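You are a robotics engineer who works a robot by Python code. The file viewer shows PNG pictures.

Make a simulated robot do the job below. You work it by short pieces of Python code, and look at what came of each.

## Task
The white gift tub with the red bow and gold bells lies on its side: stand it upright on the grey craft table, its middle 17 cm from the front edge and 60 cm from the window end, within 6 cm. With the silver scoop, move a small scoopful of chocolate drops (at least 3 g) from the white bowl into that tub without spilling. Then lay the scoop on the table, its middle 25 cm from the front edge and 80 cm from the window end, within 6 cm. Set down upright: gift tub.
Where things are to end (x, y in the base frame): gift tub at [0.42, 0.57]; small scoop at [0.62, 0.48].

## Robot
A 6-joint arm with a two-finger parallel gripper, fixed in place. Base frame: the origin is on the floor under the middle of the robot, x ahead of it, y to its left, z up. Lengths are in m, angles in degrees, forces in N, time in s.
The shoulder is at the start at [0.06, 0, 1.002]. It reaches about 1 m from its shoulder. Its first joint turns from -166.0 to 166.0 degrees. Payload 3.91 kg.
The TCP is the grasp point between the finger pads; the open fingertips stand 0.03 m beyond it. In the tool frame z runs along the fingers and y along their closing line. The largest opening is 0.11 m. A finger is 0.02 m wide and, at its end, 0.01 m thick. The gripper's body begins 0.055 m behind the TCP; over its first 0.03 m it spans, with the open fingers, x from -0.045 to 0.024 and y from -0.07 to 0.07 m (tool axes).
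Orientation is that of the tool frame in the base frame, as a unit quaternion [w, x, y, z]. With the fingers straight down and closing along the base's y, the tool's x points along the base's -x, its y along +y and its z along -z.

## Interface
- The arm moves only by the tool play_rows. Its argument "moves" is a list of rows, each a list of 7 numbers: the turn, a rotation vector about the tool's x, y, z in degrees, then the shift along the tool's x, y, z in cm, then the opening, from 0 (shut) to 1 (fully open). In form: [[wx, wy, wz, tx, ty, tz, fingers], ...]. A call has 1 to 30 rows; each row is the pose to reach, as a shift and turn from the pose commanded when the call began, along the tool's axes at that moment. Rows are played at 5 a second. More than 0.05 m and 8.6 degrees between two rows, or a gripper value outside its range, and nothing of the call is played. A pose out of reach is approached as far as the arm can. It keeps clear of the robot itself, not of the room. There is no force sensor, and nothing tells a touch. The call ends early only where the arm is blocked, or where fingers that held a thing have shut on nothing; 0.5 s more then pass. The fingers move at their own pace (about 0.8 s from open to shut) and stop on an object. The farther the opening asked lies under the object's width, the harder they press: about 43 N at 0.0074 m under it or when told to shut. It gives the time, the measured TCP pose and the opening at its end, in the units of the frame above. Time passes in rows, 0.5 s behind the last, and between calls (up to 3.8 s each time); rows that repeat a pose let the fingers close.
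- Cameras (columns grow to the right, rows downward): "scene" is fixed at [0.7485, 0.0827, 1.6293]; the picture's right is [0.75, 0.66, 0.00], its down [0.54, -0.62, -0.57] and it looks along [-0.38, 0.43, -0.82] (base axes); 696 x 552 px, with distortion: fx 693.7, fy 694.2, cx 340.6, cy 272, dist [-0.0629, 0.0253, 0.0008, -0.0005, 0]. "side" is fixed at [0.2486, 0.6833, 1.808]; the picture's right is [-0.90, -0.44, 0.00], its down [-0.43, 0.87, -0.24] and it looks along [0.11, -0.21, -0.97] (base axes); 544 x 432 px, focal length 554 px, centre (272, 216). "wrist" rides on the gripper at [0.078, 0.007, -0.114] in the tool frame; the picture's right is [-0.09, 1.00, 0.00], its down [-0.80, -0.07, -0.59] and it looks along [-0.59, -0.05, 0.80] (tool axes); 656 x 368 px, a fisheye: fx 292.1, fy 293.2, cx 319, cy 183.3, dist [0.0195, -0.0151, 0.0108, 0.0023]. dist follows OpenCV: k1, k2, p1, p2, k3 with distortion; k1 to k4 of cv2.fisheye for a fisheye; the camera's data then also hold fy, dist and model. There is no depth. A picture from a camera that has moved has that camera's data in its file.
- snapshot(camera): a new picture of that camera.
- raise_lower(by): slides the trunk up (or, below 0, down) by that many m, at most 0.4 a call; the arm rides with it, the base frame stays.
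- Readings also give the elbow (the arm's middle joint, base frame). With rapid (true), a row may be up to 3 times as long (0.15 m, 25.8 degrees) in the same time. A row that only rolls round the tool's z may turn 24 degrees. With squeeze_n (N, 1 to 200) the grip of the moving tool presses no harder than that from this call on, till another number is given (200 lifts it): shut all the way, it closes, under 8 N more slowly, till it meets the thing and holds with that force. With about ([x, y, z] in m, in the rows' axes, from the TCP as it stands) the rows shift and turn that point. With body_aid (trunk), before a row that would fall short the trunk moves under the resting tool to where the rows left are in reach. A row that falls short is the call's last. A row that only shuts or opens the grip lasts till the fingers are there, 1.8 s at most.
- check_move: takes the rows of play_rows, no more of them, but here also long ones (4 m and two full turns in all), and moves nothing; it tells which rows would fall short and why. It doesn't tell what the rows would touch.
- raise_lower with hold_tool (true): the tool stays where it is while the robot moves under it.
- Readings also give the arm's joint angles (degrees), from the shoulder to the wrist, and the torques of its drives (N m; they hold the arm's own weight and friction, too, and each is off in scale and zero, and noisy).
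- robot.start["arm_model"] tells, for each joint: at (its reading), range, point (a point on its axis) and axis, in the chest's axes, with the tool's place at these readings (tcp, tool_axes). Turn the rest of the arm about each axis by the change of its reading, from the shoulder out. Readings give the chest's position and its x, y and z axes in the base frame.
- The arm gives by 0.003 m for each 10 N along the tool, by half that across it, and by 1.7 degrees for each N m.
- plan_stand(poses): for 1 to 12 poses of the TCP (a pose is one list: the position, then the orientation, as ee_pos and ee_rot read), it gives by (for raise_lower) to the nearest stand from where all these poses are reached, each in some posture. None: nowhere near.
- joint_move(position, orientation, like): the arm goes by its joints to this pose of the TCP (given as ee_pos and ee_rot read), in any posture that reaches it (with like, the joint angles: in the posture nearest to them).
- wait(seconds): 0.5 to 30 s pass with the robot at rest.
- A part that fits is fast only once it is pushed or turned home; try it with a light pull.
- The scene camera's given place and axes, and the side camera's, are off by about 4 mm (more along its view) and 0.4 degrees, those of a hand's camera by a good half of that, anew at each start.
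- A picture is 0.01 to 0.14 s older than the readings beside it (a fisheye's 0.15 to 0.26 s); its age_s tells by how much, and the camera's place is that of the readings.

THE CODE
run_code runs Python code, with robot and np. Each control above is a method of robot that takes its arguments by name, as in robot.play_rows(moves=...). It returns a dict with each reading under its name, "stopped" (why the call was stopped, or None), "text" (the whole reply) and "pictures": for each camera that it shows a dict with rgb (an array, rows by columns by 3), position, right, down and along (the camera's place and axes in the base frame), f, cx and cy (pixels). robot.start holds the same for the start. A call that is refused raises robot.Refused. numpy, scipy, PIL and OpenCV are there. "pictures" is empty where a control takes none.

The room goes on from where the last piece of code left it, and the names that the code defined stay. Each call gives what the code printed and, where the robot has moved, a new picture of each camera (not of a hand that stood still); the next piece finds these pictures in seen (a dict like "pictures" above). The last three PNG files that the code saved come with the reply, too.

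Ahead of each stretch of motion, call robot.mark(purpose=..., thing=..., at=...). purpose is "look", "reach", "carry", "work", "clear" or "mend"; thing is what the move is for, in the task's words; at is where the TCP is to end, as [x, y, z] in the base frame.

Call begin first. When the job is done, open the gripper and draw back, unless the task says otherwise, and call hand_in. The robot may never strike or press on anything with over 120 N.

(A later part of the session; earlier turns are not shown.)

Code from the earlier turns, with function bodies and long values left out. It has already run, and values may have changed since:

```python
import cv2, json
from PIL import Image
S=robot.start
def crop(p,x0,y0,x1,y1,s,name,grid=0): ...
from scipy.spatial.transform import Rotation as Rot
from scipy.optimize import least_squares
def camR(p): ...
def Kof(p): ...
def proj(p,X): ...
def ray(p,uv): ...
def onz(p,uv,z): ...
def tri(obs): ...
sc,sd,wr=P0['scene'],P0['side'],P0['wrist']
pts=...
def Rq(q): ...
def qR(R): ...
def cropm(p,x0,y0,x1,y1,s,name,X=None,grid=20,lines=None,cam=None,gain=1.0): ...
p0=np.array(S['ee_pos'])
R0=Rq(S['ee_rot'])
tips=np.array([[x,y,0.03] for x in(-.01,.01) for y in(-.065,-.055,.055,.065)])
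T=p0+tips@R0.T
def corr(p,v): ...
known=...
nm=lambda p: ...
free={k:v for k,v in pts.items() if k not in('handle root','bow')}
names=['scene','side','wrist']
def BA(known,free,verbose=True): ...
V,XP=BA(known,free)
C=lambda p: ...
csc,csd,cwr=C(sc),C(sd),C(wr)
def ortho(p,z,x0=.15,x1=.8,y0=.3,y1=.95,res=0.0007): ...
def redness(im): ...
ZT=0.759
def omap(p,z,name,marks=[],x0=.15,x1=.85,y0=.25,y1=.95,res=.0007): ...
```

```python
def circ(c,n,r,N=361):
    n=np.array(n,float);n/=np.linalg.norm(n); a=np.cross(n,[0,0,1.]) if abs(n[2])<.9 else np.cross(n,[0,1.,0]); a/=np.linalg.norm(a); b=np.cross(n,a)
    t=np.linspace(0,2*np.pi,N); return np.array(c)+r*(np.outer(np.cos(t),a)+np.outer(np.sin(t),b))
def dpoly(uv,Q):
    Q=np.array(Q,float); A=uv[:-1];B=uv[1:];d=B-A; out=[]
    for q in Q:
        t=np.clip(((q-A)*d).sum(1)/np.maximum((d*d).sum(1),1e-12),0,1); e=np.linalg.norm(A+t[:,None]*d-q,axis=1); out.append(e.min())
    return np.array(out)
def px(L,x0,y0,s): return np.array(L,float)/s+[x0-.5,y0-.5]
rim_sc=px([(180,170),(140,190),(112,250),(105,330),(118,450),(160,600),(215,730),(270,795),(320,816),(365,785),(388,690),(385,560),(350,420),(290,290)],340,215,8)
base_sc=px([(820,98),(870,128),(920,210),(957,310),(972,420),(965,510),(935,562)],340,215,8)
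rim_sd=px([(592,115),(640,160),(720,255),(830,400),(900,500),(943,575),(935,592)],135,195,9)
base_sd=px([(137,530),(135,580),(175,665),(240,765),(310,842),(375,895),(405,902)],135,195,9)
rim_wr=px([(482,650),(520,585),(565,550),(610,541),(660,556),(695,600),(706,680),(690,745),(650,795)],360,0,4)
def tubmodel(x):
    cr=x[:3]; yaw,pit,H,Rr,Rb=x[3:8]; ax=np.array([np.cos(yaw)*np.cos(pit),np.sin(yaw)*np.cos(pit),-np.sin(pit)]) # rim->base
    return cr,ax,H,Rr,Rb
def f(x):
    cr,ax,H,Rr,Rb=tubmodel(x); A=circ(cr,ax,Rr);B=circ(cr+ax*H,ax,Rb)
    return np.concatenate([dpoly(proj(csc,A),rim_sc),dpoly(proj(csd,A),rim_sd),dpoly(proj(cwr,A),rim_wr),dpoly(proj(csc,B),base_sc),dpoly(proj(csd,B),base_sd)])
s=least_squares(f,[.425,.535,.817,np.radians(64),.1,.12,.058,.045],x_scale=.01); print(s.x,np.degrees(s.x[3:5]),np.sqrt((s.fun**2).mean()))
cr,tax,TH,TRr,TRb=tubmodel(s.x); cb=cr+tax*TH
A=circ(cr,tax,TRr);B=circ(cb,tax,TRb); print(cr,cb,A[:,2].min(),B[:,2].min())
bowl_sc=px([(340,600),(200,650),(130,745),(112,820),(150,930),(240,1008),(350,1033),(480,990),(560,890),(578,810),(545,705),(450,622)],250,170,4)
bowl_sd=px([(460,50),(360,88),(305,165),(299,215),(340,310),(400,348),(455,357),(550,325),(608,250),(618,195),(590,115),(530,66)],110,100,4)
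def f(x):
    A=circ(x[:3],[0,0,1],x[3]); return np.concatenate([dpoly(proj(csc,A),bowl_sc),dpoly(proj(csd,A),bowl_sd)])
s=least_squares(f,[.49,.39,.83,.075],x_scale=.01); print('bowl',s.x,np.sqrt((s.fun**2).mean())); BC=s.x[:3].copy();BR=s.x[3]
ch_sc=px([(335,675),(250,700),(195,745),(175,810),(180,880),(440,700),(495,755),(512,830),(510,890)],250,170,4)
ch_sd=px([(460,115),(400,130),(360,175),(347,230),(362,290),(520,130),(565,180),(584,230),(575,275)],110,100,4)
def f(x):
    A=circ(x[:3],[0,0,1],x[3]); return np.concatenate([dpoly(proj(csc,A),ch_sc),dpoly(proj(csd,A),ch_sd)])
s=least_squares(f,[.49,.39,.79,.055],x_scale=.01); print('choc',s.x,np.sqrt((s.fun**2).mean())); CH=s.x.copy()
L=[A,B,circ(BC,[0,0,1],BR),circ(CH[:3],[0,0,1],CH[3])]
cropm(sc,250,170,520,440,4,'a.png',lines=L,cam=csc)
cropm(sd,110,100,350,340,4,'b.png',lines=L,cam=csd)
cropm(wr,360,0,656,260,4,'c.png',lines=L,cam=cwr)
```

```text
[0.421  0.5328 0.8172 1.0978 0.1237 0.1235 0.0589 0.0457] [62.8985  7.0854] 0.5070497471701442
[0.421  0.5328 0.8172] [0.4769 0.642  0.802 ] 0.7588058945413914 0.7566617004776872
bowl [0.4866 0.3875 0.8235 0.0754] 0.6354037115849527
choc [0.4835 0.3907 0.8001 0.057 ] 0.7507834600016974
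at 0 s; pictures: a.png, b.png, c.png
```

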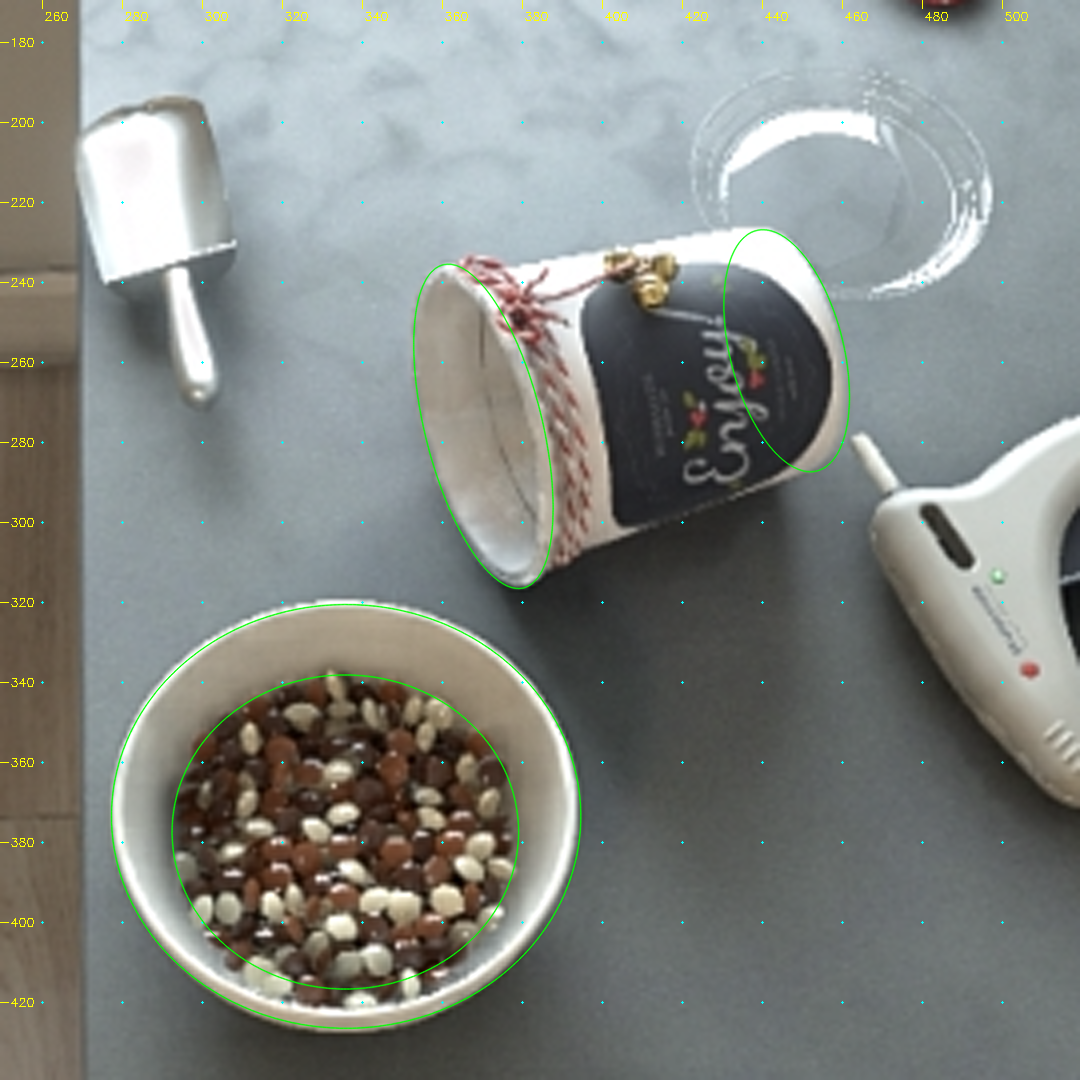

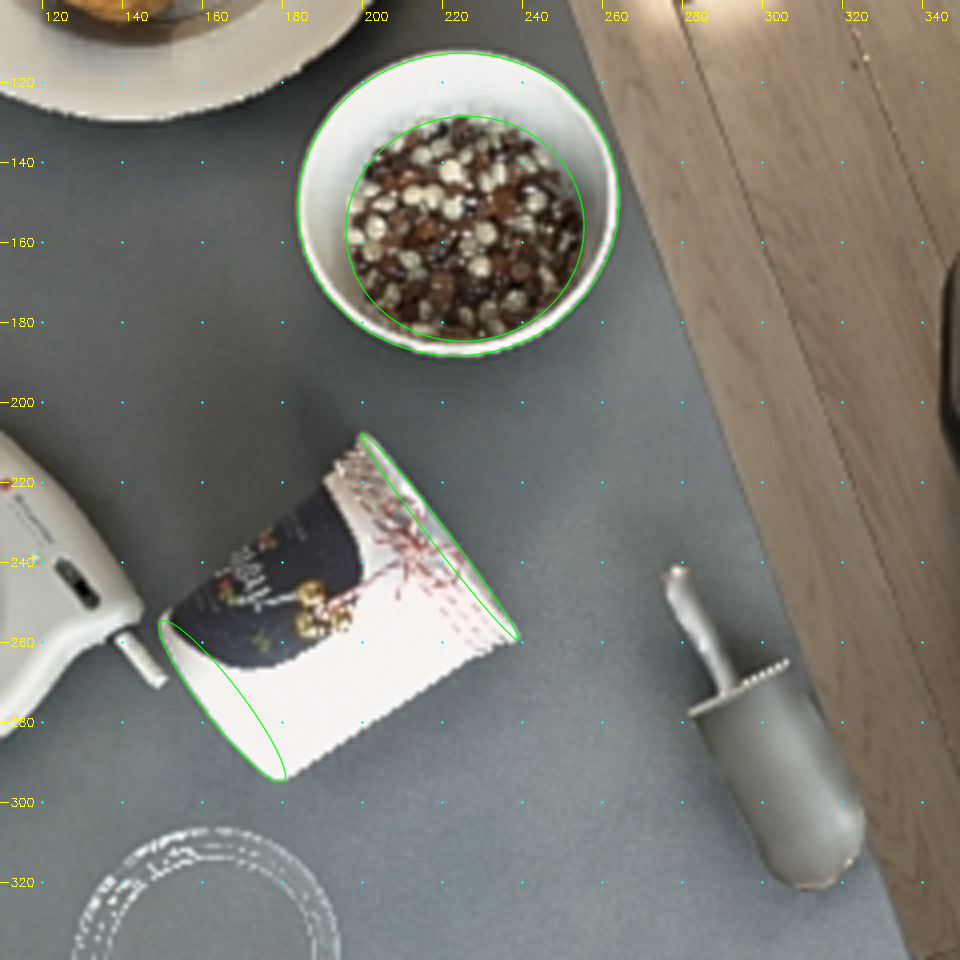

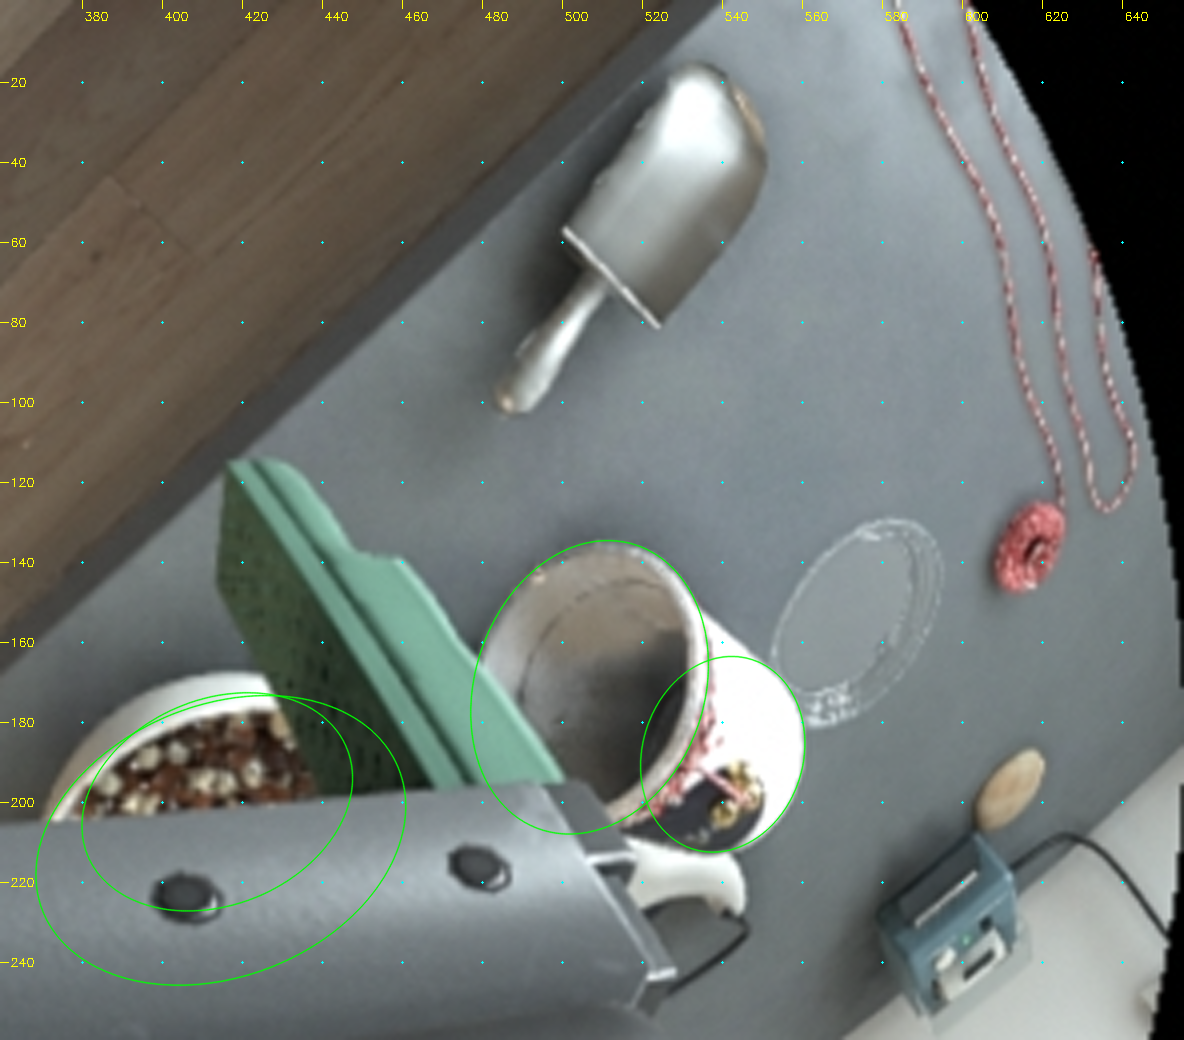

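```python
def avg(cam,n=8):
    L=[robot.snapshot(camera=cam)['pictures'][cam] for _ in range(n)]
    q=dict(L[0]); q['rgb']=np.mean([l['rgb'].astype(float) for l in L],0).round().astype(np.uint8); return q
sc0,sd0,wr0=avg('scene'),avg('side'),avg('wrist')
cropm(sc0,255,185,325,285,11,'a.png',grid=10)
cropm(sd0,262,232,337,332,11,'b.png',grid=10)
cropm(wr0,470,5,565,115,10,'c.png',grid=10)
```

```text
at 0 s; pictures: a.png, b.png, c.png
```

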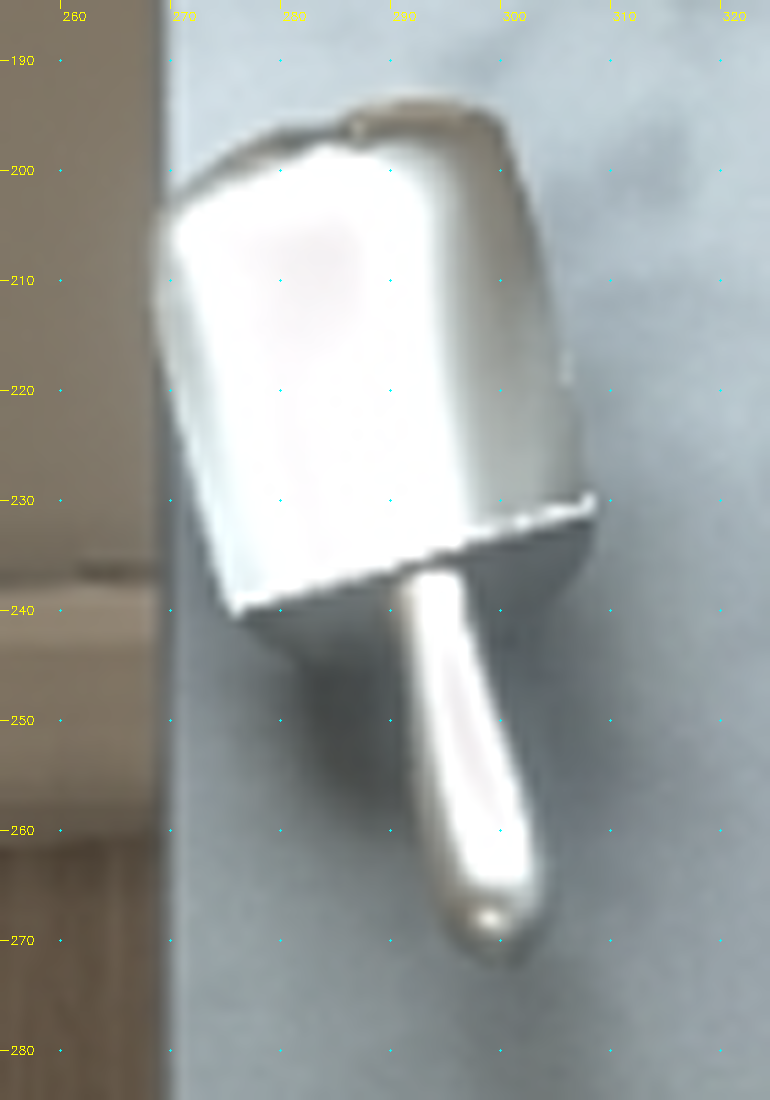

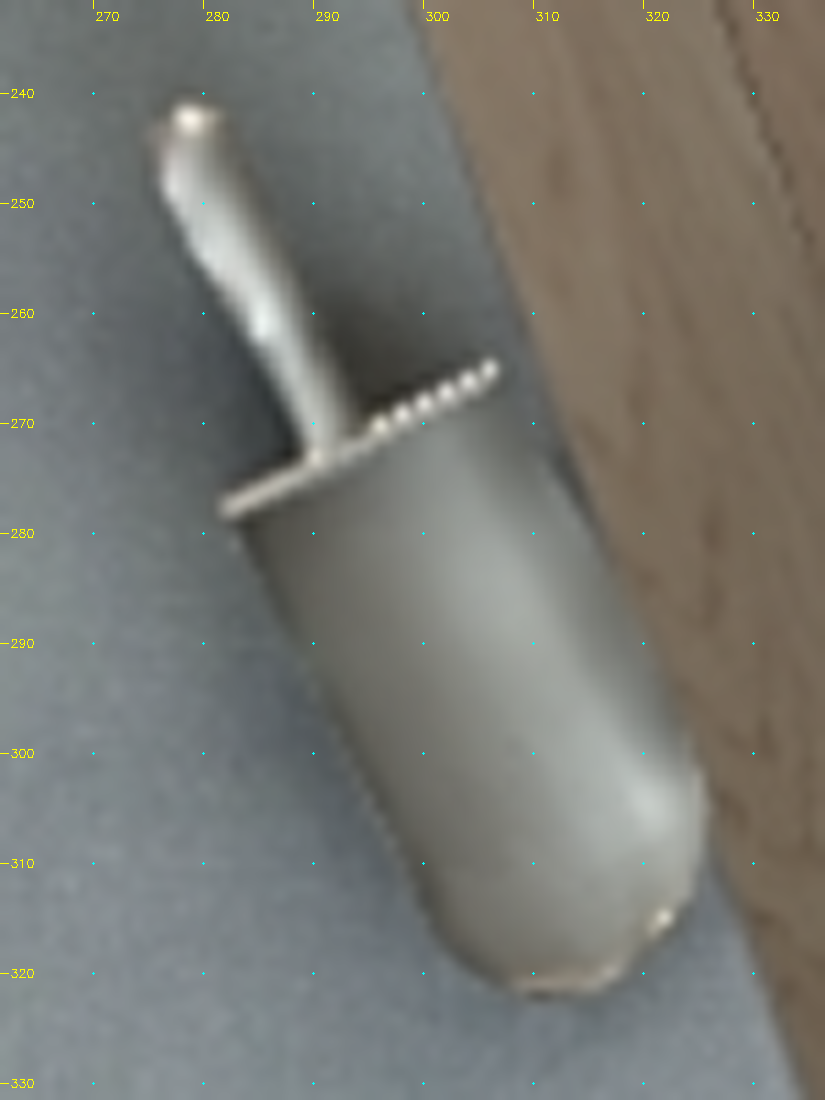

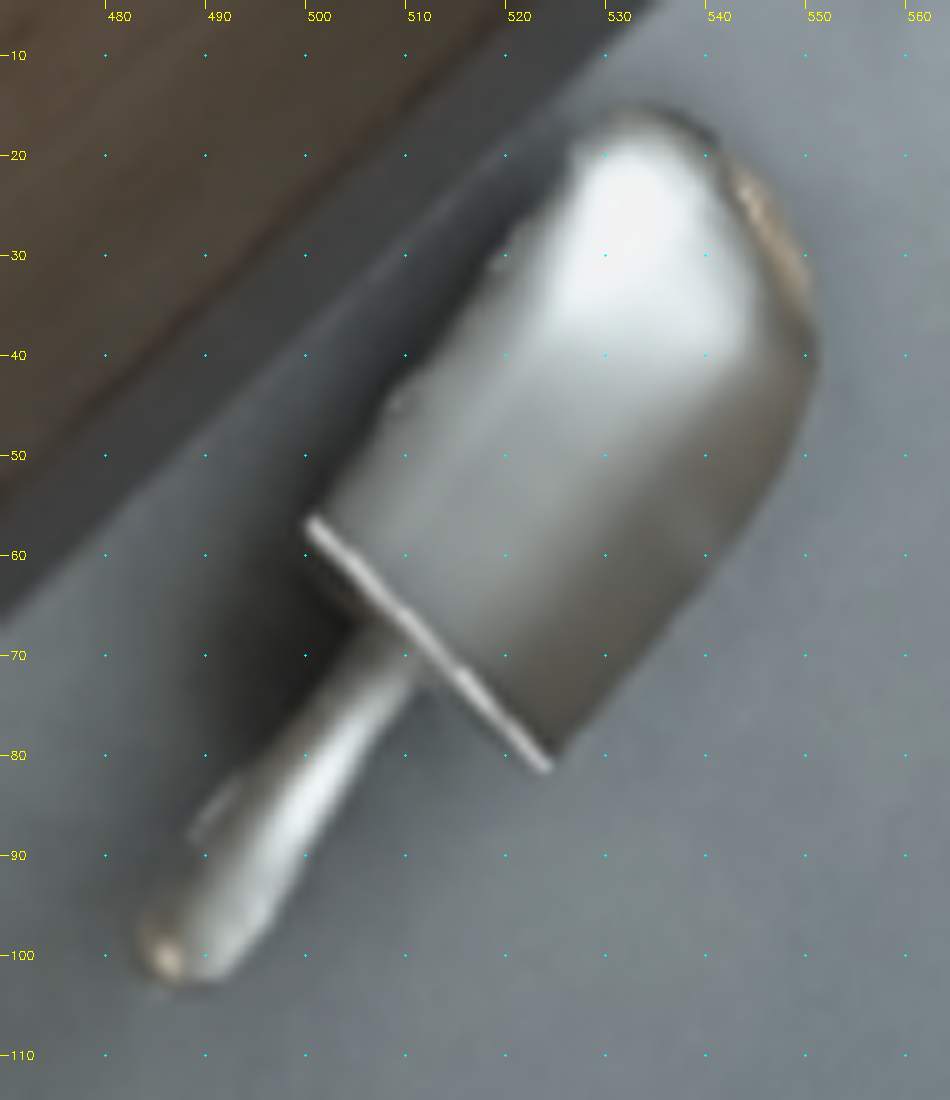

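```python
AM=S['arm_model']; q_at=np.array(AM['at'])
def FK(q,chest=None,pts=False):
    chest=np.array(S['chest position']) if chest is None else np.array(chest)
    R=np.eye(3);t=np.zeros(3);PP=[]
    for i in range(7):
        a=np.array(AM['axis'][i]);p=np.array(AM['point'][i]); PP.append(R@p+t+chest)
        if np.linalg.norm(a)<.5: continue
        Ri=Rot.from_rotvec(a/np.linalg.norm(a)*np.radians(q[i]-q_at[i])).as_matrix()
        t=t+R@(p-Ri@p);R=R@Ri
    out=(R@np.array(AM['tcp'])+t+chest, R@np.array(AM['tool_axes']).T)
    return out+(np.array(PP),) if pts else out
def IK(p,R,q0,chest=None):
    idx=[0,1,3,4,5,6]; q0=np.array(q0,float)
    def f(x):
        q=q0.copy();q[idx]=x;P,Q=FK(q,chest)
        return np.concatenate([(P-p)*1000,Rot.from_matrix(Q@R.T).as_rotvec()*300,(x-q0[idx])*1e-3])
    s=least_squares(f,q0[idx]);q=q0.copy();q[idx]=s.x;return q,np.linalg.norm(s.fun[:6])
un=lambda v:np.array(v,float)/np.linalg.norm(v)
# tub: taper from silhouettes
sil_sc=px([(400,155),(480,140),(660,110),(740,98),(470,733),(560,703),(700,652),(850,600)],340,215,8)
sil_sd=px([(480,873),(600,785),(700,713),(800,641),(200,472),(300,385),(400,302),(490,228)],135,195,9)
for cam,L in((csc,sil_sc),(csd,sil_sd)):
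    for uv in L:
        o,d=ray(cam,uv); n=un(np.cross(d,tax)); ts=np.linalg.lstsq(np.stack([tax,-d],1),o-cr,rcond=None)[0]
        print(round(ts[0],4),round((o-cr)@n,4),end=' | ')
    print()
left=un(np.cross([0,0,1],tax)); up=np.cross(tax,left)
for nme,o in {'bow knot':[(csc,(379,246.5)),(csd,(212.5,235))],'loop R':[(csc,(382,254.5)),(csd,(209,224))],'loop L':[(csc,(366,234)),(csd,(222.5,245.5))],'bell':[(csc,(412,242.5)),(csd,(187,247.5))]}.items():
    X,e=tri(o); d=X-cr; print(nme,X,e,'along',d@tax,'angle right',np.degrees(np.arctan2(-d@left,d@up)),'r',np.hypot(d@left,d@up))
def boxpts(x,y,z,st=.005):
    g=np.stack(np.meshgrid(*[np.linspace(a,b,max(2,int((b-a)/st)+1)) for a,b in(x,y,z)]),-1).reshape(-1,3)
    m=np.zeros(len(g),bool)
    for i,(a,b) in enumerate((x,y,z)): m|=np.isclose(g[:,i],a)|np.isclose(g[:,i],b)
    return g[m]
HAND=np.vstack([boxpts((-.026,.026),(-.07,.07),(-.125,-.055)),boxpts((-.047,-.02),(-.022,.022),(-.125,-.055)),boxpts((.02,.098),(-.015,.03),(-.135,-.095))]+[circ([0,0,z],[0,0,1],.05,40) for z in np.arange(-.26,-.124,.01)])
def segd(P,a,b):
    a=np.array(a);d=np.array(b)-a;t=np.clip((P-a)@d/(d@d),0,1);return np.linalg.norm(P-a-np.outer(t,d),axis=1)
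def cyl_d(P,c,r,ztop):
    return np.hypot(np.maximum(np.hypot(P[:,0]-c[0],P[:,1]-c[1])-r,0),np.maximum(P[:,2]-ztop,0))
def clear(p,R):
    P=p+HAND@R.T
    return dict(bowl=cyl_d(P,BC,BR,BC[2]).min().round(3),scoop=min(segd(P,XP['handle end'],(.27,.53,.78)).min()-.008,segd(P,(.26,.537,.775),(.2,.585,.775)).min()-.03).round(3),table=(P[:,2].min()-ZT).round(3))
def tubgrasp(al,phi,depth=.002,tap=4.6):
    n=up*np.cos(np.radians(al))-left*np.sin(np.radians(al)); t=np.radians(tap)
    w=tax*np.cos(t)-n*np.sin(t); y=n*np.cos(t)+tax*np.sin(t); x=np.cross(y,w)
    if x@left<0: x=-x;y=-y
    R=np.stack([x,y,w],1)@Rot.from_euler('y',-phi,degrees=True).as_matrix()
    return cr+n*.0545+w*(depth+.012)-R[:,2]*.012,R
for al in(25,30,35,45,55):
    for phi in(0,10,15,20):
        p,R=tubgrasp(al,phi); q,e=IK(p,R,[-50,50,0,110,0,-50,120]); print(al,phi,p,R[:,2],clear(p,R),q.round(0),round(e,2))
```

```text
0.0444 -0.052 | 0.0603 -0.0514 | 0.0967 -0.0493 | 0.113 -0.0482 | 0.0305 0.0515 | 0.0488 0.0505 | 0.0781 0.0481 | 0.11 0.046 | 
0.1091 -0.0493 | 0.0792 -0.0498 | 0.0544 -0.0504 | 0.0296 -0.051 | 0.1047 0.0492 | 0.0782 0.051 | 0.0522 0.0523 | 0.0288 0.0532 | 
bow knot [0.4213 0.5488 0.8715] [[-0.2, 0.0], [-0.2, 0.0]] along 0.007492399952315543 angle right -7.192496343919638 r 0.05612439261019403
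loop R [0.4351 0.536  0.8787] [[-1.0, -0.0], [-0.8, 0.2]] along 0.0016315018785637173 angle right 10.130001792799293 r 0.06312176768146223
loop L [0.3956 0.5557 0.8706] [[1.6, -0.0], [1.3, -0.3]] along 0.0021145049645823993 angle right -31.434348810539852 r 0.06337427864940527
bell [0.4502 0.5866 0.8687] [[0.4, -0.0], [0.3, -0.1]] along 0.05435229836386121 angle right 1.3982150061977414 r 0.058684215532653725
25 0 [0.4451 0.5295 0.8658] [ 0.4164  0.888  -0.1951] {'bowl': np.float64(0.015), 'scoop': np.float64(0.056), 'table': np.float64(0.045)} [-57.  61.   0.  96.  -9. -56. 119.] 0.0
25 10 [0.4436 0.5307 0.8667] [ 0.546   0.7948 -0.2649] {'bowl': np.float64(0.024), 'scoop': np.float64(0.053), 'table': np.float64(0.05)} [-62.  59.   0.  94.   8. -48. 109.] 0.0
25 15 [0.4429 0.5313 0.8671] [ 0.6049  0.7389 -0.297 ] {'bowl': np.float64(0.029), 'scoop': np.float64(0.053), 'table': np.float64(0.053)} [-64.  58.   0.  92.  18. -44. 103.] 0.0
25 20 [0.4422 0.5321 0.8674] [ 0.6591  0.6774 -0.3268] {'bowl': np.float64(0.034), 'scoop': np.float64(0.053), 'table': np.float64(0.056)} [-65.  57.   0.  90.  29. -40.  94.] 0.0
30 0 [0.4488 0.5274 0.8637] [ 0.411   0.8912 -0.1919] {'bowl': np.float64(0.01), 'scoop': np.float64(0.058), 'table': np.float64(0.043)} [-57.  62.   0.  96. -10. -57. 124.] 0.0
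30 10 [0.4473 0.5285 0.8647] [ 0.5338  0.7996 -0.2751] {'bowl': np.float64(0.019), 'scoop': np.float64(0.056), 'table': np.float64(0.05)} [-61.  59.   0.  94.   6. -47. 115.] 0.0
30 15 [0.4466 0.5291 0.8651] [ 0.5893  0.7445 -0.3138] {'bowl': np.float64(0.025), 'scoop': np.float64(0.056), 'table': np.float64(0.053)} [-63.  58.   0.  93.  16. -43. 109.] 0.0
30 20 [0.446  0.5299 0.8656] [ 0.6403  0.6837 -0.35  ] {'bowl': np.float64(0.031), 'scoop': np.float64(0.056), 'table': np.float64(0.056)} [-64.  56.   0.  90.  27. -38. 100.] 0.0
35 0 [0.4522 0.5253 0.8611] [ 0.406   0.8943 -0.1881] {'bowl': np.float64(0.005), 'scoop': np.float64(0.06), 'table': np.float64(0.042)} [-56.  62.   0.  96. -11. -58. 130.] 0.0
35 10 [0.4508 0.5264 0.8623] [ 0.5209  0.805  -0.2841] {'bowl': np.float64(0.015), 'scoop': np.float64(0.059), 'table': np.float64(0.049)} [-60.  59.   0.  94.   4. -47. 122.] 0.0
35 15 [0.4502 0.527  0.8628] [ 0.5725  0.7509 -0.3291] {'bowl': np.float64(0.021), 'scoop': np.float64(0.059), 'table': np.float64(0.053)} [-62.  58.   0.  93.  13. -42. 115.] 0.0
35 20 [0.4496 0.5277 0.8633] [ 0.6199  0.6912 -0.3715] {'bowl': np.float64(0.027), 'scoop': np.float64(0.059), 'table': np.float64(0.057)} [-63.  56.   0.  91.  24. -37. 107.] 0.0
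45 0 [0.4583 0.5213 0.8551] [ 0.397   0.9002 -0.1792] {'bowl': np.float64(0.0), 'scoop': np.float64(0.064), 'table': np.float64(0.039)} [-55.  63.   0.  96. -13. -59. 140.] 0.0
45 10 [0.4571 0.5223 0.8565] [ 0.4933  0.8171 -0.2984] {'bowl': np.float64(0.008), 'scoop': np.float64(0.064), 'table': np.float64(0.049)} [-58.  60.   0.  95.  -1. -47. 134.] 0.0
45 15 [0.4566 0.5229 0.8572] [ 0.5361  0.766  -0.3547] {'bowl': np.float64(0.014), 'scoop': np.float64(0.064), 'table': np.float64(0.053)} [-60.  58.   0.  93.   7. -40. 129.] 0.0
45 20 [0.4562 0.5236 0.8578] [ 0.5747  0.7091 -0.4084] {'bowl': np.float64(0.02), 'scoop': np.float64(0.064), 'table': np.float64(0.057)} [-61.  56.   0.  91.  17. -34. 121.] 0.0
55 0 [0.4633 0.5177 0.8479] [ 0.3896  0.9054 -0.1686] {'bowl': np.float64(0.0), 'scoop': np.float64(0.066), 'table': np.float64(0.038)} [-54.  65.   0.  95. -15. -61. 151.] 0.0
55 10 [0.4624 0.5186 0.8496] [ 0.4643  0.8307 -0.3072] {'bowl': np.float64(0.001), 'scoop': np.float64(0.066), 'table': np.float64(0.048)} [-57.  60.   0.  95.  -5. -47. 146.] 0.0
55 15 [0.462  0.5192 0.8504] [ 0.4965  0.7837 -0.3732] {'bowl': np.float64(0.007), 'scoop': np.float64(0.066), 'table': np.float64(0.054)} [-58.  59.   0.  94.   1. -40. 143.] 0.0
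55 20 [0.4617 0.5198 0.8511] [ 0.525   0.7307 -0.4365] {'bowl': np.float64(0.013), 'scoop': np.float64(0.066), 'table': np.float64(0.059)} [-59.  57.   0.  92.   8. -33. 137.] 0.0
at 0 s; pictures: none, as the robot has not moved
```

```python
from scipy.spatial.transform import Slerp
from scipy.interpolate import CubicSpline, PchipInterpolator
st={'p':np.array(S['ee_pos']),'R':Rq(S['ee_rot']),'r':S}
def rows(path):
    return [list(map(float,np.concatenate([np.degrees(Rot.from_matrix(st['R'].T@R).as_rotvec()),st['R'].T@(p-st['p'])*100,[g]]))) for p,R,g in path]
def steps(path):
    P=[(st['p'],st['R'])]+[(p,R) for p,R,g in path]
    return max(np.linalg.norm(b[0]-a[0]) for a,b in zip(P,P[1:])),max(np.degrees(Rot.from_matrix(a[1].T@b[1]).magnitude()) for a,b in zip(P,P[1:]))
def play(path,**k):
    r=robot.play_rows(moves=rows(path),**k); st['r']=r
    if r['stopped'] is None: st['p'],st['R']=np.array(path[-1][0]),np.array(path[-1][1])
    else: st['p'],st['R']=np.array(r['ee_pos']),Rq(r['ee_rot'])
    print(r['text']); print('err mm',(np.array(r['ee_pos'])-path[-1][0])*1000,'deg',np.degrees(Rot.from_matrix(Rq(r['ee_rot'])@path[-1][1].T).as_rotvec()),r['stopped'])
    return r
def ease(n,a=.25):
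    t=np.linspace(0,1,2001); v=np.clip(np.minimum(t,1-t)/a,0,1); s=np.cumsum(v); s=(s-s[0])/(s[-1]-s[0]); return np.interp(np.arange(1,n+1)/n,t,s)
def show(path,q=None,fn=None):
    q=np.array(st['r']['joint angles']) if q is None else q
    for p,R,g in path:
        q,e=IK(p,R,q,st['r']['chest position']); print(p,round(g,2),q.round(0),round(e,1),{k:float(v) for k,v in (fn or clear)(p,R).items()})
    return q
pg,Rg=tubgrasp(30,12,depth=.004,tap=3.3)
ppre=pg-Rg[:,2]*.06
q0=np.array(AM['at']); qpre,_=IK(ppre,Rg,[-60,50,0,100,5,-50,112])
path=[]
for s_ in ease(15,.2):
    q=q0+(qpre-q0)*s_; p,R=FK(q); p=p+np.array([0,0,.03])*np.sin(np.pi*s_); path.append((p,R,1-(1-.4)*min(1,s_*1.3)))
path[-1]=(ppre,Rg,.4)
print(steps(path)); show(path)
print(robot.check_move(moves=rows(path))['text'])
```

```text
(np.float64(0.03710460921132852), np.float64(8.091393316811766))
[0.254  0.2612 1.0318] 0.99 [-65.   8.   0. 107.   0.  64.  66.] 0.0 {'bowl': 0.298, 'scoop': 0.341, 'table': 0.326}
[0.2613 0.279  1.0256] 0.96 [-65.  10.   0. 107.   1.  60.  68.] 0.0 {'bowl': 0.288, 'scoop': 0.332, 'table': 0.316}
[0.2734 0.3075 1.0159] 0.9 [-65.  12.   0. 106.   1.  53.  71.] 0.0 {'bowl': 0.273, 'scoop': 0.318, 'table': 0.299}
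[0.2881 0.3397 1.0047] 0.84 [-65.  15.   0. 105.   2.  44.  75.] 0.0 {'bowl': 0.255, 'scoop': 0.302, 'table': 0.279}
[0.3029 0.3694 0.9937] 0.77 [-64.  19.   0. 105.   3.  35.  80.] 0.0 {'bowl': 0.233, 'scoop': 0.288, 'table': 0.259}
[0.3178 0.3962 0.9824] 0.71 [-64.  22.   0. 104.   3.  26.  84.] 0.0 {'bowl': 0.211, 'scoop': 0.266, 'table': 0.239}
[0.3327 0.42   0.9706] 0.64 [-64.  25.   0. 104.   4.  16.  89.] 0.0 {'bowl': 0.185, 'scoop': 0.237, 'table': 0.217}
[0.3475 0.4402 0.9581] 0.58 [-64.  29.   0. 105.   1.   5.  96.] 0.0 {'bowl': 0.159, 'scoop': 0.205, 'table': 0.194}
[0.3618 0.4569 0.9448] 0.51 [-63.  33.   0. 102.  20.  -1.  82.] 0.5 {'bowl': 0.134, 'scoop': 0.174, 'table': 0.17}
[0.3756 0.4697 0.9309] 0.45 [-64.  37.   0. 104.  10. -14.  97.] 0.0 {'bowl': 0.11, 'scoop': 0.145, 'table': 0.146}
[0.3883 0.4787 0.9165] 0.4 [-63.  42.   0. 104.  10. -25. 102.] 0.0 {'bowl': 0.088, 'scoop': 0.118, 'table': 0.122}
[0.3998 0.4837 0.902 ] 0.4 [-63.  47.   0. 104.  10. -36. 107.] 0.0 {'bowl': 0.07, 'scoop': 0.094, 'table': 0.099}
[0.4081 0.4849 0.8901] 0.4 [-63.  51.   0. 104.  11. -45. 111.] 0.0 {'bowl': 0.05, 'scoop': 0.076, 'table': 0.08}
[0.4125 0.4843 0.8831] 0.4 [-63.  53.   0. 104.  11. -51. 113.] 0.0 {'bowl': 0.039, 'scoop': 0.067, 'table': 0.069}
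[0.4138 0.4839 0.8809] 0.4 [-63.  54.   0. 104.  11. -52. 113.] 0.0 {'bowl': 0.035, 'scoop': 0.064, 'table': 0.066}
would fall short: row 9 (row 9: the arm can't take that pose from this posture; short by 0.013 m and 4.0 degrees; another posture of the arm reaches the last pose; with body_aid the robot looks for a place from which the rows are in reach)
at 0 s; pictures: scene, wrist, side
```

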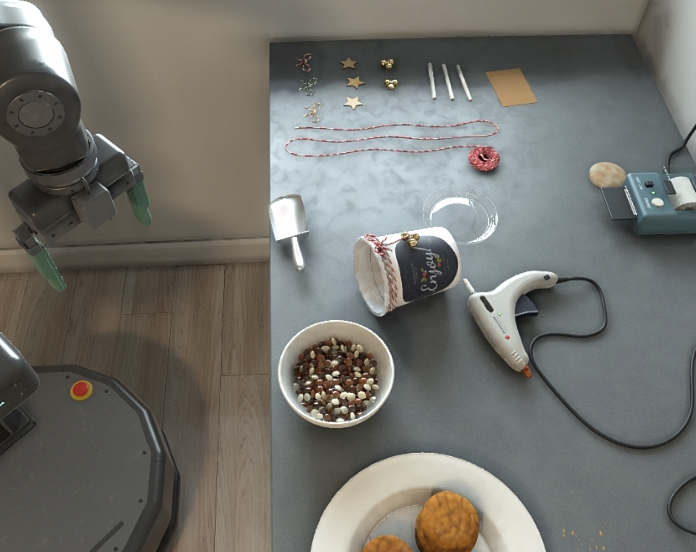

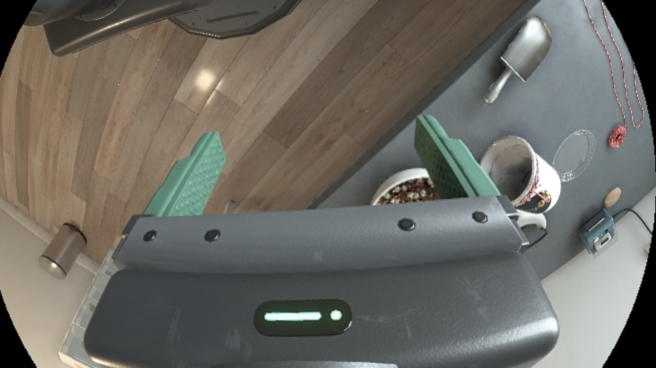

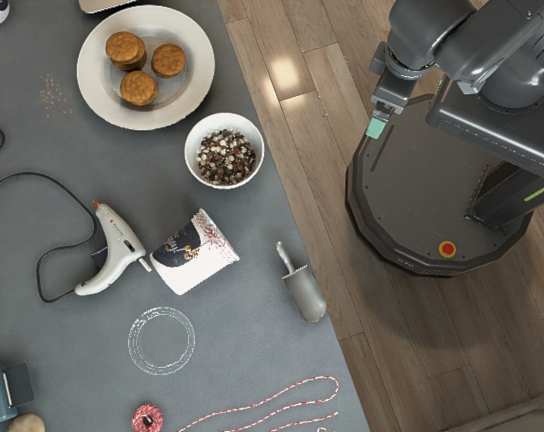

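```python
def sm(t): t=np.clip(t,0,1); return t*t*(3-2*t)
def detJ(q):
    p,R=FK(q);J=[]
    for i in(0,1,3,4,5,6):
        d=q.copy();d[i]+=.01;P,Q=FK(d);J.append(np.concatenate([P-p,Rot.from_matrix(Q@R.T).as_rotvec()])/np.radians(.01))
    return np.linalg.det(J)
for n in(15,16,17):
    path=[];Q=[]
    for s_ in ease(n,.2):
        q=q0+(qpre-q0)*s_; q[4]=qpre[4]*sm((s_-.62)/.38); q[1]-=3*np.sin(np.pi*s_); p,R=FK(q); path.append((p,R,1-(1-.4)*min(1,s_*1.3)));Q.append(q)
    print(n,steps(path),[round(q[5]) for q in Q]); print(robot.check_move(moves=rows(path))['text'])
    if n==16: path16=path; show(path); print(np.array([detJ(q) for q in Q]))
print(FK(qpre,pts=True)[2])
qg,_=IK(pg,Rg,qpre); print(qg,FK(qg,pts=True)[2])
```

```text
15 (np.float64(0.03820030479734194), np.float64(9.184579295702877)) [64, 59, 51, 41, 31, 21, 11, 1, -8, -18, -28, -38, -46, -51, -52]
every row is in reach
16 (np.float64(0.03598923092858188), np.float64(8.721750082983682)) [64, 60, 52, 43, 34, 25, 16, 6, -3, -12, -21, -30, -40, -47, -51, -52]
every row is in reach
[0.2541 0.2603 1.0317] 0.99 [-65.   8.   0. 107.   0.  64.  66.] 0.0 {'bowl': 0.298, 'scoop': 0.341, 'table': 0.326}
[0.2617 0.2755 1.0252] 0.96 [-65.   9.   0. 107.   0.  60.  67.] 0.0 {'bowl': 0.289, 'scoop': 0.333, 'table': 0.316}
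[0.2742 0.3003 1.0154] 0.91 [-65.  12.   0. 107.   0.  52.  70.] 0.0 {'bowl': 0.275, 'scoop': 0.32, 'table': 0.299}
[0.2897 0.3308 1.0043] 0.85 [-65.  15.   0. 107.   0.  43.  74.] 0.0 {'bowl': 0.257, 'scoop': 0.303, 'table': 0.278}
[0.3048 0.36   0.9942] 0.79 [-64.  18.   0. 106.   0.  34.  78.] 0.0 {'bowl': 0.236, 'scoop': 0.291, 'table': 0.258}
[0.3193 0.3875 0.9848] 0.73 [-64.  21.   0. 106.   0.  25.  82.] 0.0 {'bowl': 0.214, 'scoop': 0.271, 'table': 0.24}
[0.3329 0.4129 0.9754] 0.67 [-64.  24.   0. 106.   0.  16.  85.] 0.0 {'bowl': 0.188, 'scoop': 0.245, 'table': 0.221}
[0.3455 0.4358 0.9658] 0.61 [-64.  28.   0. 105.   0.   6.  89.] 0.0 {'bowl': 0.164, 'scoop': 0.215, 'table': 0.203}
[0.357  0.4561 0.9555] 0.55 [-64.  32.   0. 105.   0.  -3.  93.] 0.0 {'bowl': 0.14, 'scoop': 0.185, 'table': 0.183}
[0.3673 0.4732 0.9441] 0.49 [-64.  36.   0. 105.   0. -12.  97.] 0.0 {'bowl': 0.119, 'scoop': 0.158, 'table': 0.162}
[0.3777 0.4843 0.9305] 0.43 [-64.  40.   0. 105.   2. -21. 101.] 0.0 {'bowl': 0.099, 'scoop': 0.132, 'table': 0.139}
[0.3894 0.4888 0.9155] 0.4 [-63.  44.   0. 104.   6. -30. 104.] 0.0 {'bowl': 0.082, 'scoop': 0.109, 'table': 0.116}
[0.4013 0.488  0.9004] 0.4 [-63.  48.   0. 104.   9. -40. 108.] 0.0 {'bowl': 0.066, 'scoop': 0.088, 'table': 0.094}
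[0.4093 0.4856 0.8891] 0.4 [-63.  52.   0. 104.  11. -47. 111.] 0.0 {'bowl': 0.048, 'scoop': 0.074, 'table': 0.078}
[0.4129 0.4842 0.8828] 0.4 [-63.  54.   0. 104.  11. -51. 113.] 0.0 {'bowl': 0.038, 'scoop': 0.067, 'table': 0.068}
[0.4138 0.4839 0.8809] 0.4 [-63.  54.   0. 104.  11. -52. 113.] 0.0 {'bowl': 0.035, 'scoop': 0.064, 'table': 0.066}
[ 0.0378  0.037   0.0351  0.0316  0.0267  0.0207  0.0137  0.0058 -0.0026 -0.0114 -0.0199 -0.0278 -0.0349 -0.0399 -0.0426 -0.0435]
17 (np.float64(0.03359563627287155), np.float64(8.234221610244775)) [64, 60, 54, 45, 37, 28, 19, 11, 2, -7, -15, -24, -33, -41, -47, -51, -52]
every row is in reach
[[ 0.0602 -0.0003  0.8218]
 [ 0.0602 -0.0004  1.0018]
 [ 0.1078  0.0928  1.0772]
 [ 0.2054  0.2844  1.2937]
 [ 0.204   0.2818  1.1682]
 [ 0.2973  0.3247  0.9366]
 [ 0.3371  0.3791  0.9176]]
[-61.8804  58.8123   0.      93.2809  10.7127 -46.6336 112.6311] [[ 0.0602 -0.0003  0.8218]
 [ 0.0602 -0.0004  1.0018]
 [ 0.1123  0.0968  1.0687]
 [ 0.2215  0.301   1.2675]
 [ 0.226   0.3096  1.1422]
 [ 0.3314  0.3713  0.9203]
 [ 0.3712  0.4257  0.9013]]
at 0 s; pictures: scene, wrist, side
```

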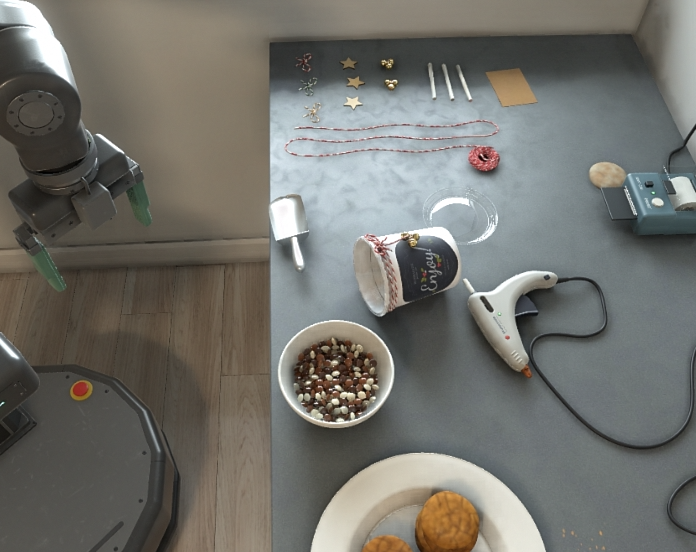

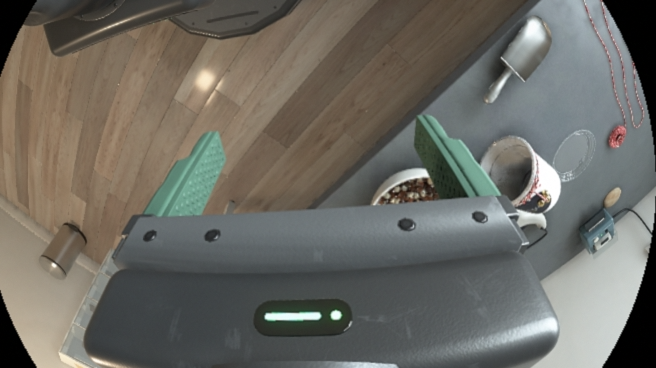

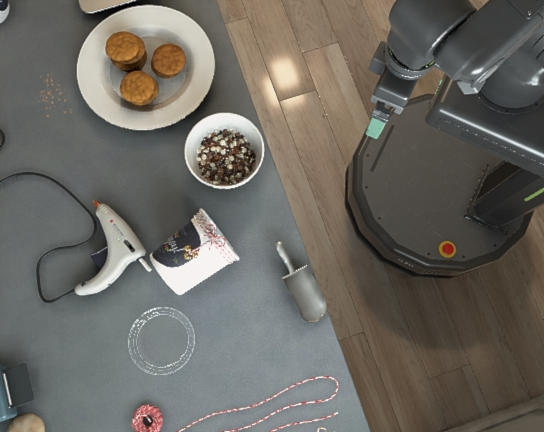

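```python
ppre=pg-Rg[:,2]*.065
qpre,_=IK(ppre,Rg,qpre)
path=[]
for s_ in ease(17,.2):
    q=q0+(qpre-q0)*s_; q[4]=qpre[4]*sm((s_-.62)/.38); q[1]-=2*np.sin(np.pi*s_); p,R=FK(q); path.append((p,R,1-(1-.4)*min(1,s_*1.3)))
c=robot.check_move(moves=rows(path))['text']; print(steps(path),c)
if 'every row' in c:
    robot.mark(purpose='reach',thing='gift tub',at=pg.tolist())
    r=play(path)
```

```text
(np.float64(0.0338075312303412), np.float64(8.356047136207225)) every row is in reach
clock: 4.5
ee_pos: [0.4114, 0.4795, 0.8848]
ee_rot: [0.045, 0.422, 0.676, 0.602]
opening: 0.0449
joint angles: [-63.0, 53.4, 0.0, 104.9, 11.1, -53.0, 113.4]
joint torques: [-0.68, -28.82, 0.03, -3.48, -0.46, -0.83, 0.07]
elbow: [0.2029, 0.2801, 1.2974]
joints allow a turn about the tool's z of: [60.0, -280.0]
trunk travel left (down, up): [-0.417, 0.123]
chest position: [0.0004, 0.0015, 1.0029]
chest axes: [[1.0, 0.0, -0.0004], [0.0, 1.0, -0.0015], [0.0004, 0.0015, 1.0]]
err mm [ 0.4366 -0.5335  2.5688] deg [-0.0223 -0.1551 -0.0269] None
at 4 s; pictures: scene, wrist, side
```

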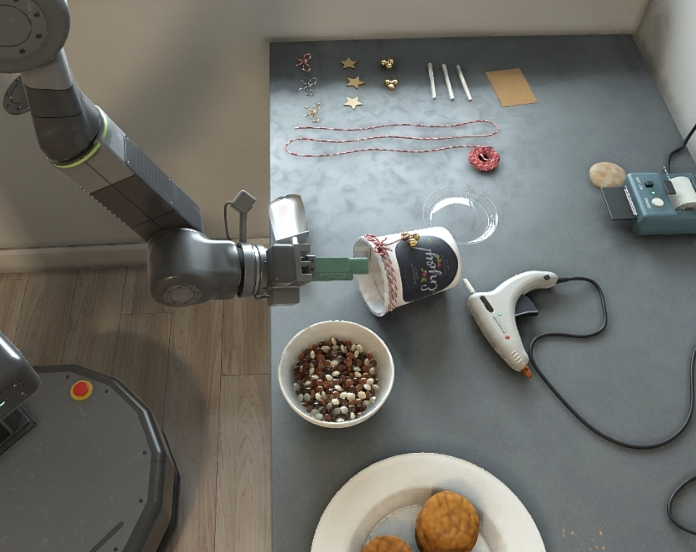

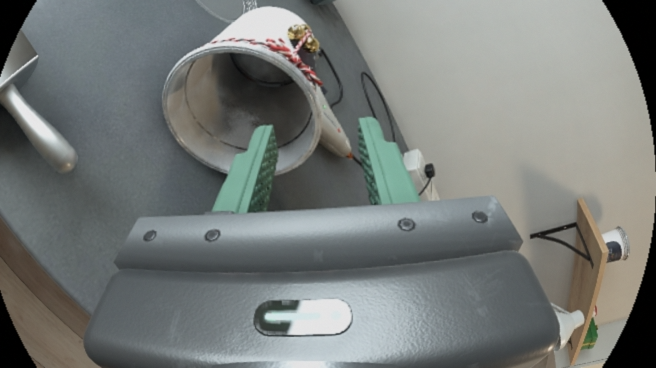

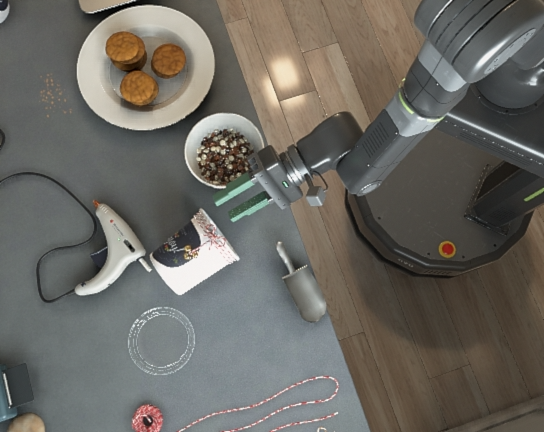

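```python
def meas():
    r=st['r']; return np.array(r['ee_pos']),Rq(r['ee_rot']),r['opening']
def tipsW(p=None,R=None,o=None):
    if p is None: p,R,o=meas()
    return p+np.array([[x,y,0.03] for x in(-.01,.01) for y in(-o/2-.01,-o/2,o/2,o/2+.01)])@R.T
sc1,sd1,wr1=avg('scene',4),avg('side',4),avg('wrist',4); T1=tipsW()
L=[circ(cr,tax,TRr),circ(cr,tax,.0525),circ(cb,tax,TRb)]
cropm(sc1,300,220,420,325,8,'a.png',T1,lines=L,cam=C(sc1),grid=10)
cropm(sd1,180,160,290,270,8,'b.png',T1,lines=L,cam=C(sd1),grid=10)
cropm(wr1,0,0,400,220,3,'c.png',np.vstack([T1,pg,XP['handle end'],XP['scoop back R']]),lines=L,cam=C(wr1))
print(proj(C(sc1),T1),proj(C(sd1),T1))
```

```text
[[352.7923 278.8313]
 [355.4318 277.7635]
 [367.9545 272.6971]
 [370.903  271.5041]
 [351.8369 264.3719]
 [354.459  263.165 ]
 [366.8966 257.4403]
 [369.8245 256.0927]] [[228.3343 214.5371]
 [225.6116 211.725 ]
 [212.8495 198.5439]
 [209.8812 195.4782]
 [231.1626 222.6053]
 [228.4264 219.8195]
 [215.5936 206.7545]
 [212.6072 203.714 ]]
at 4 s; pictures: a.png, b.png, c.png
```

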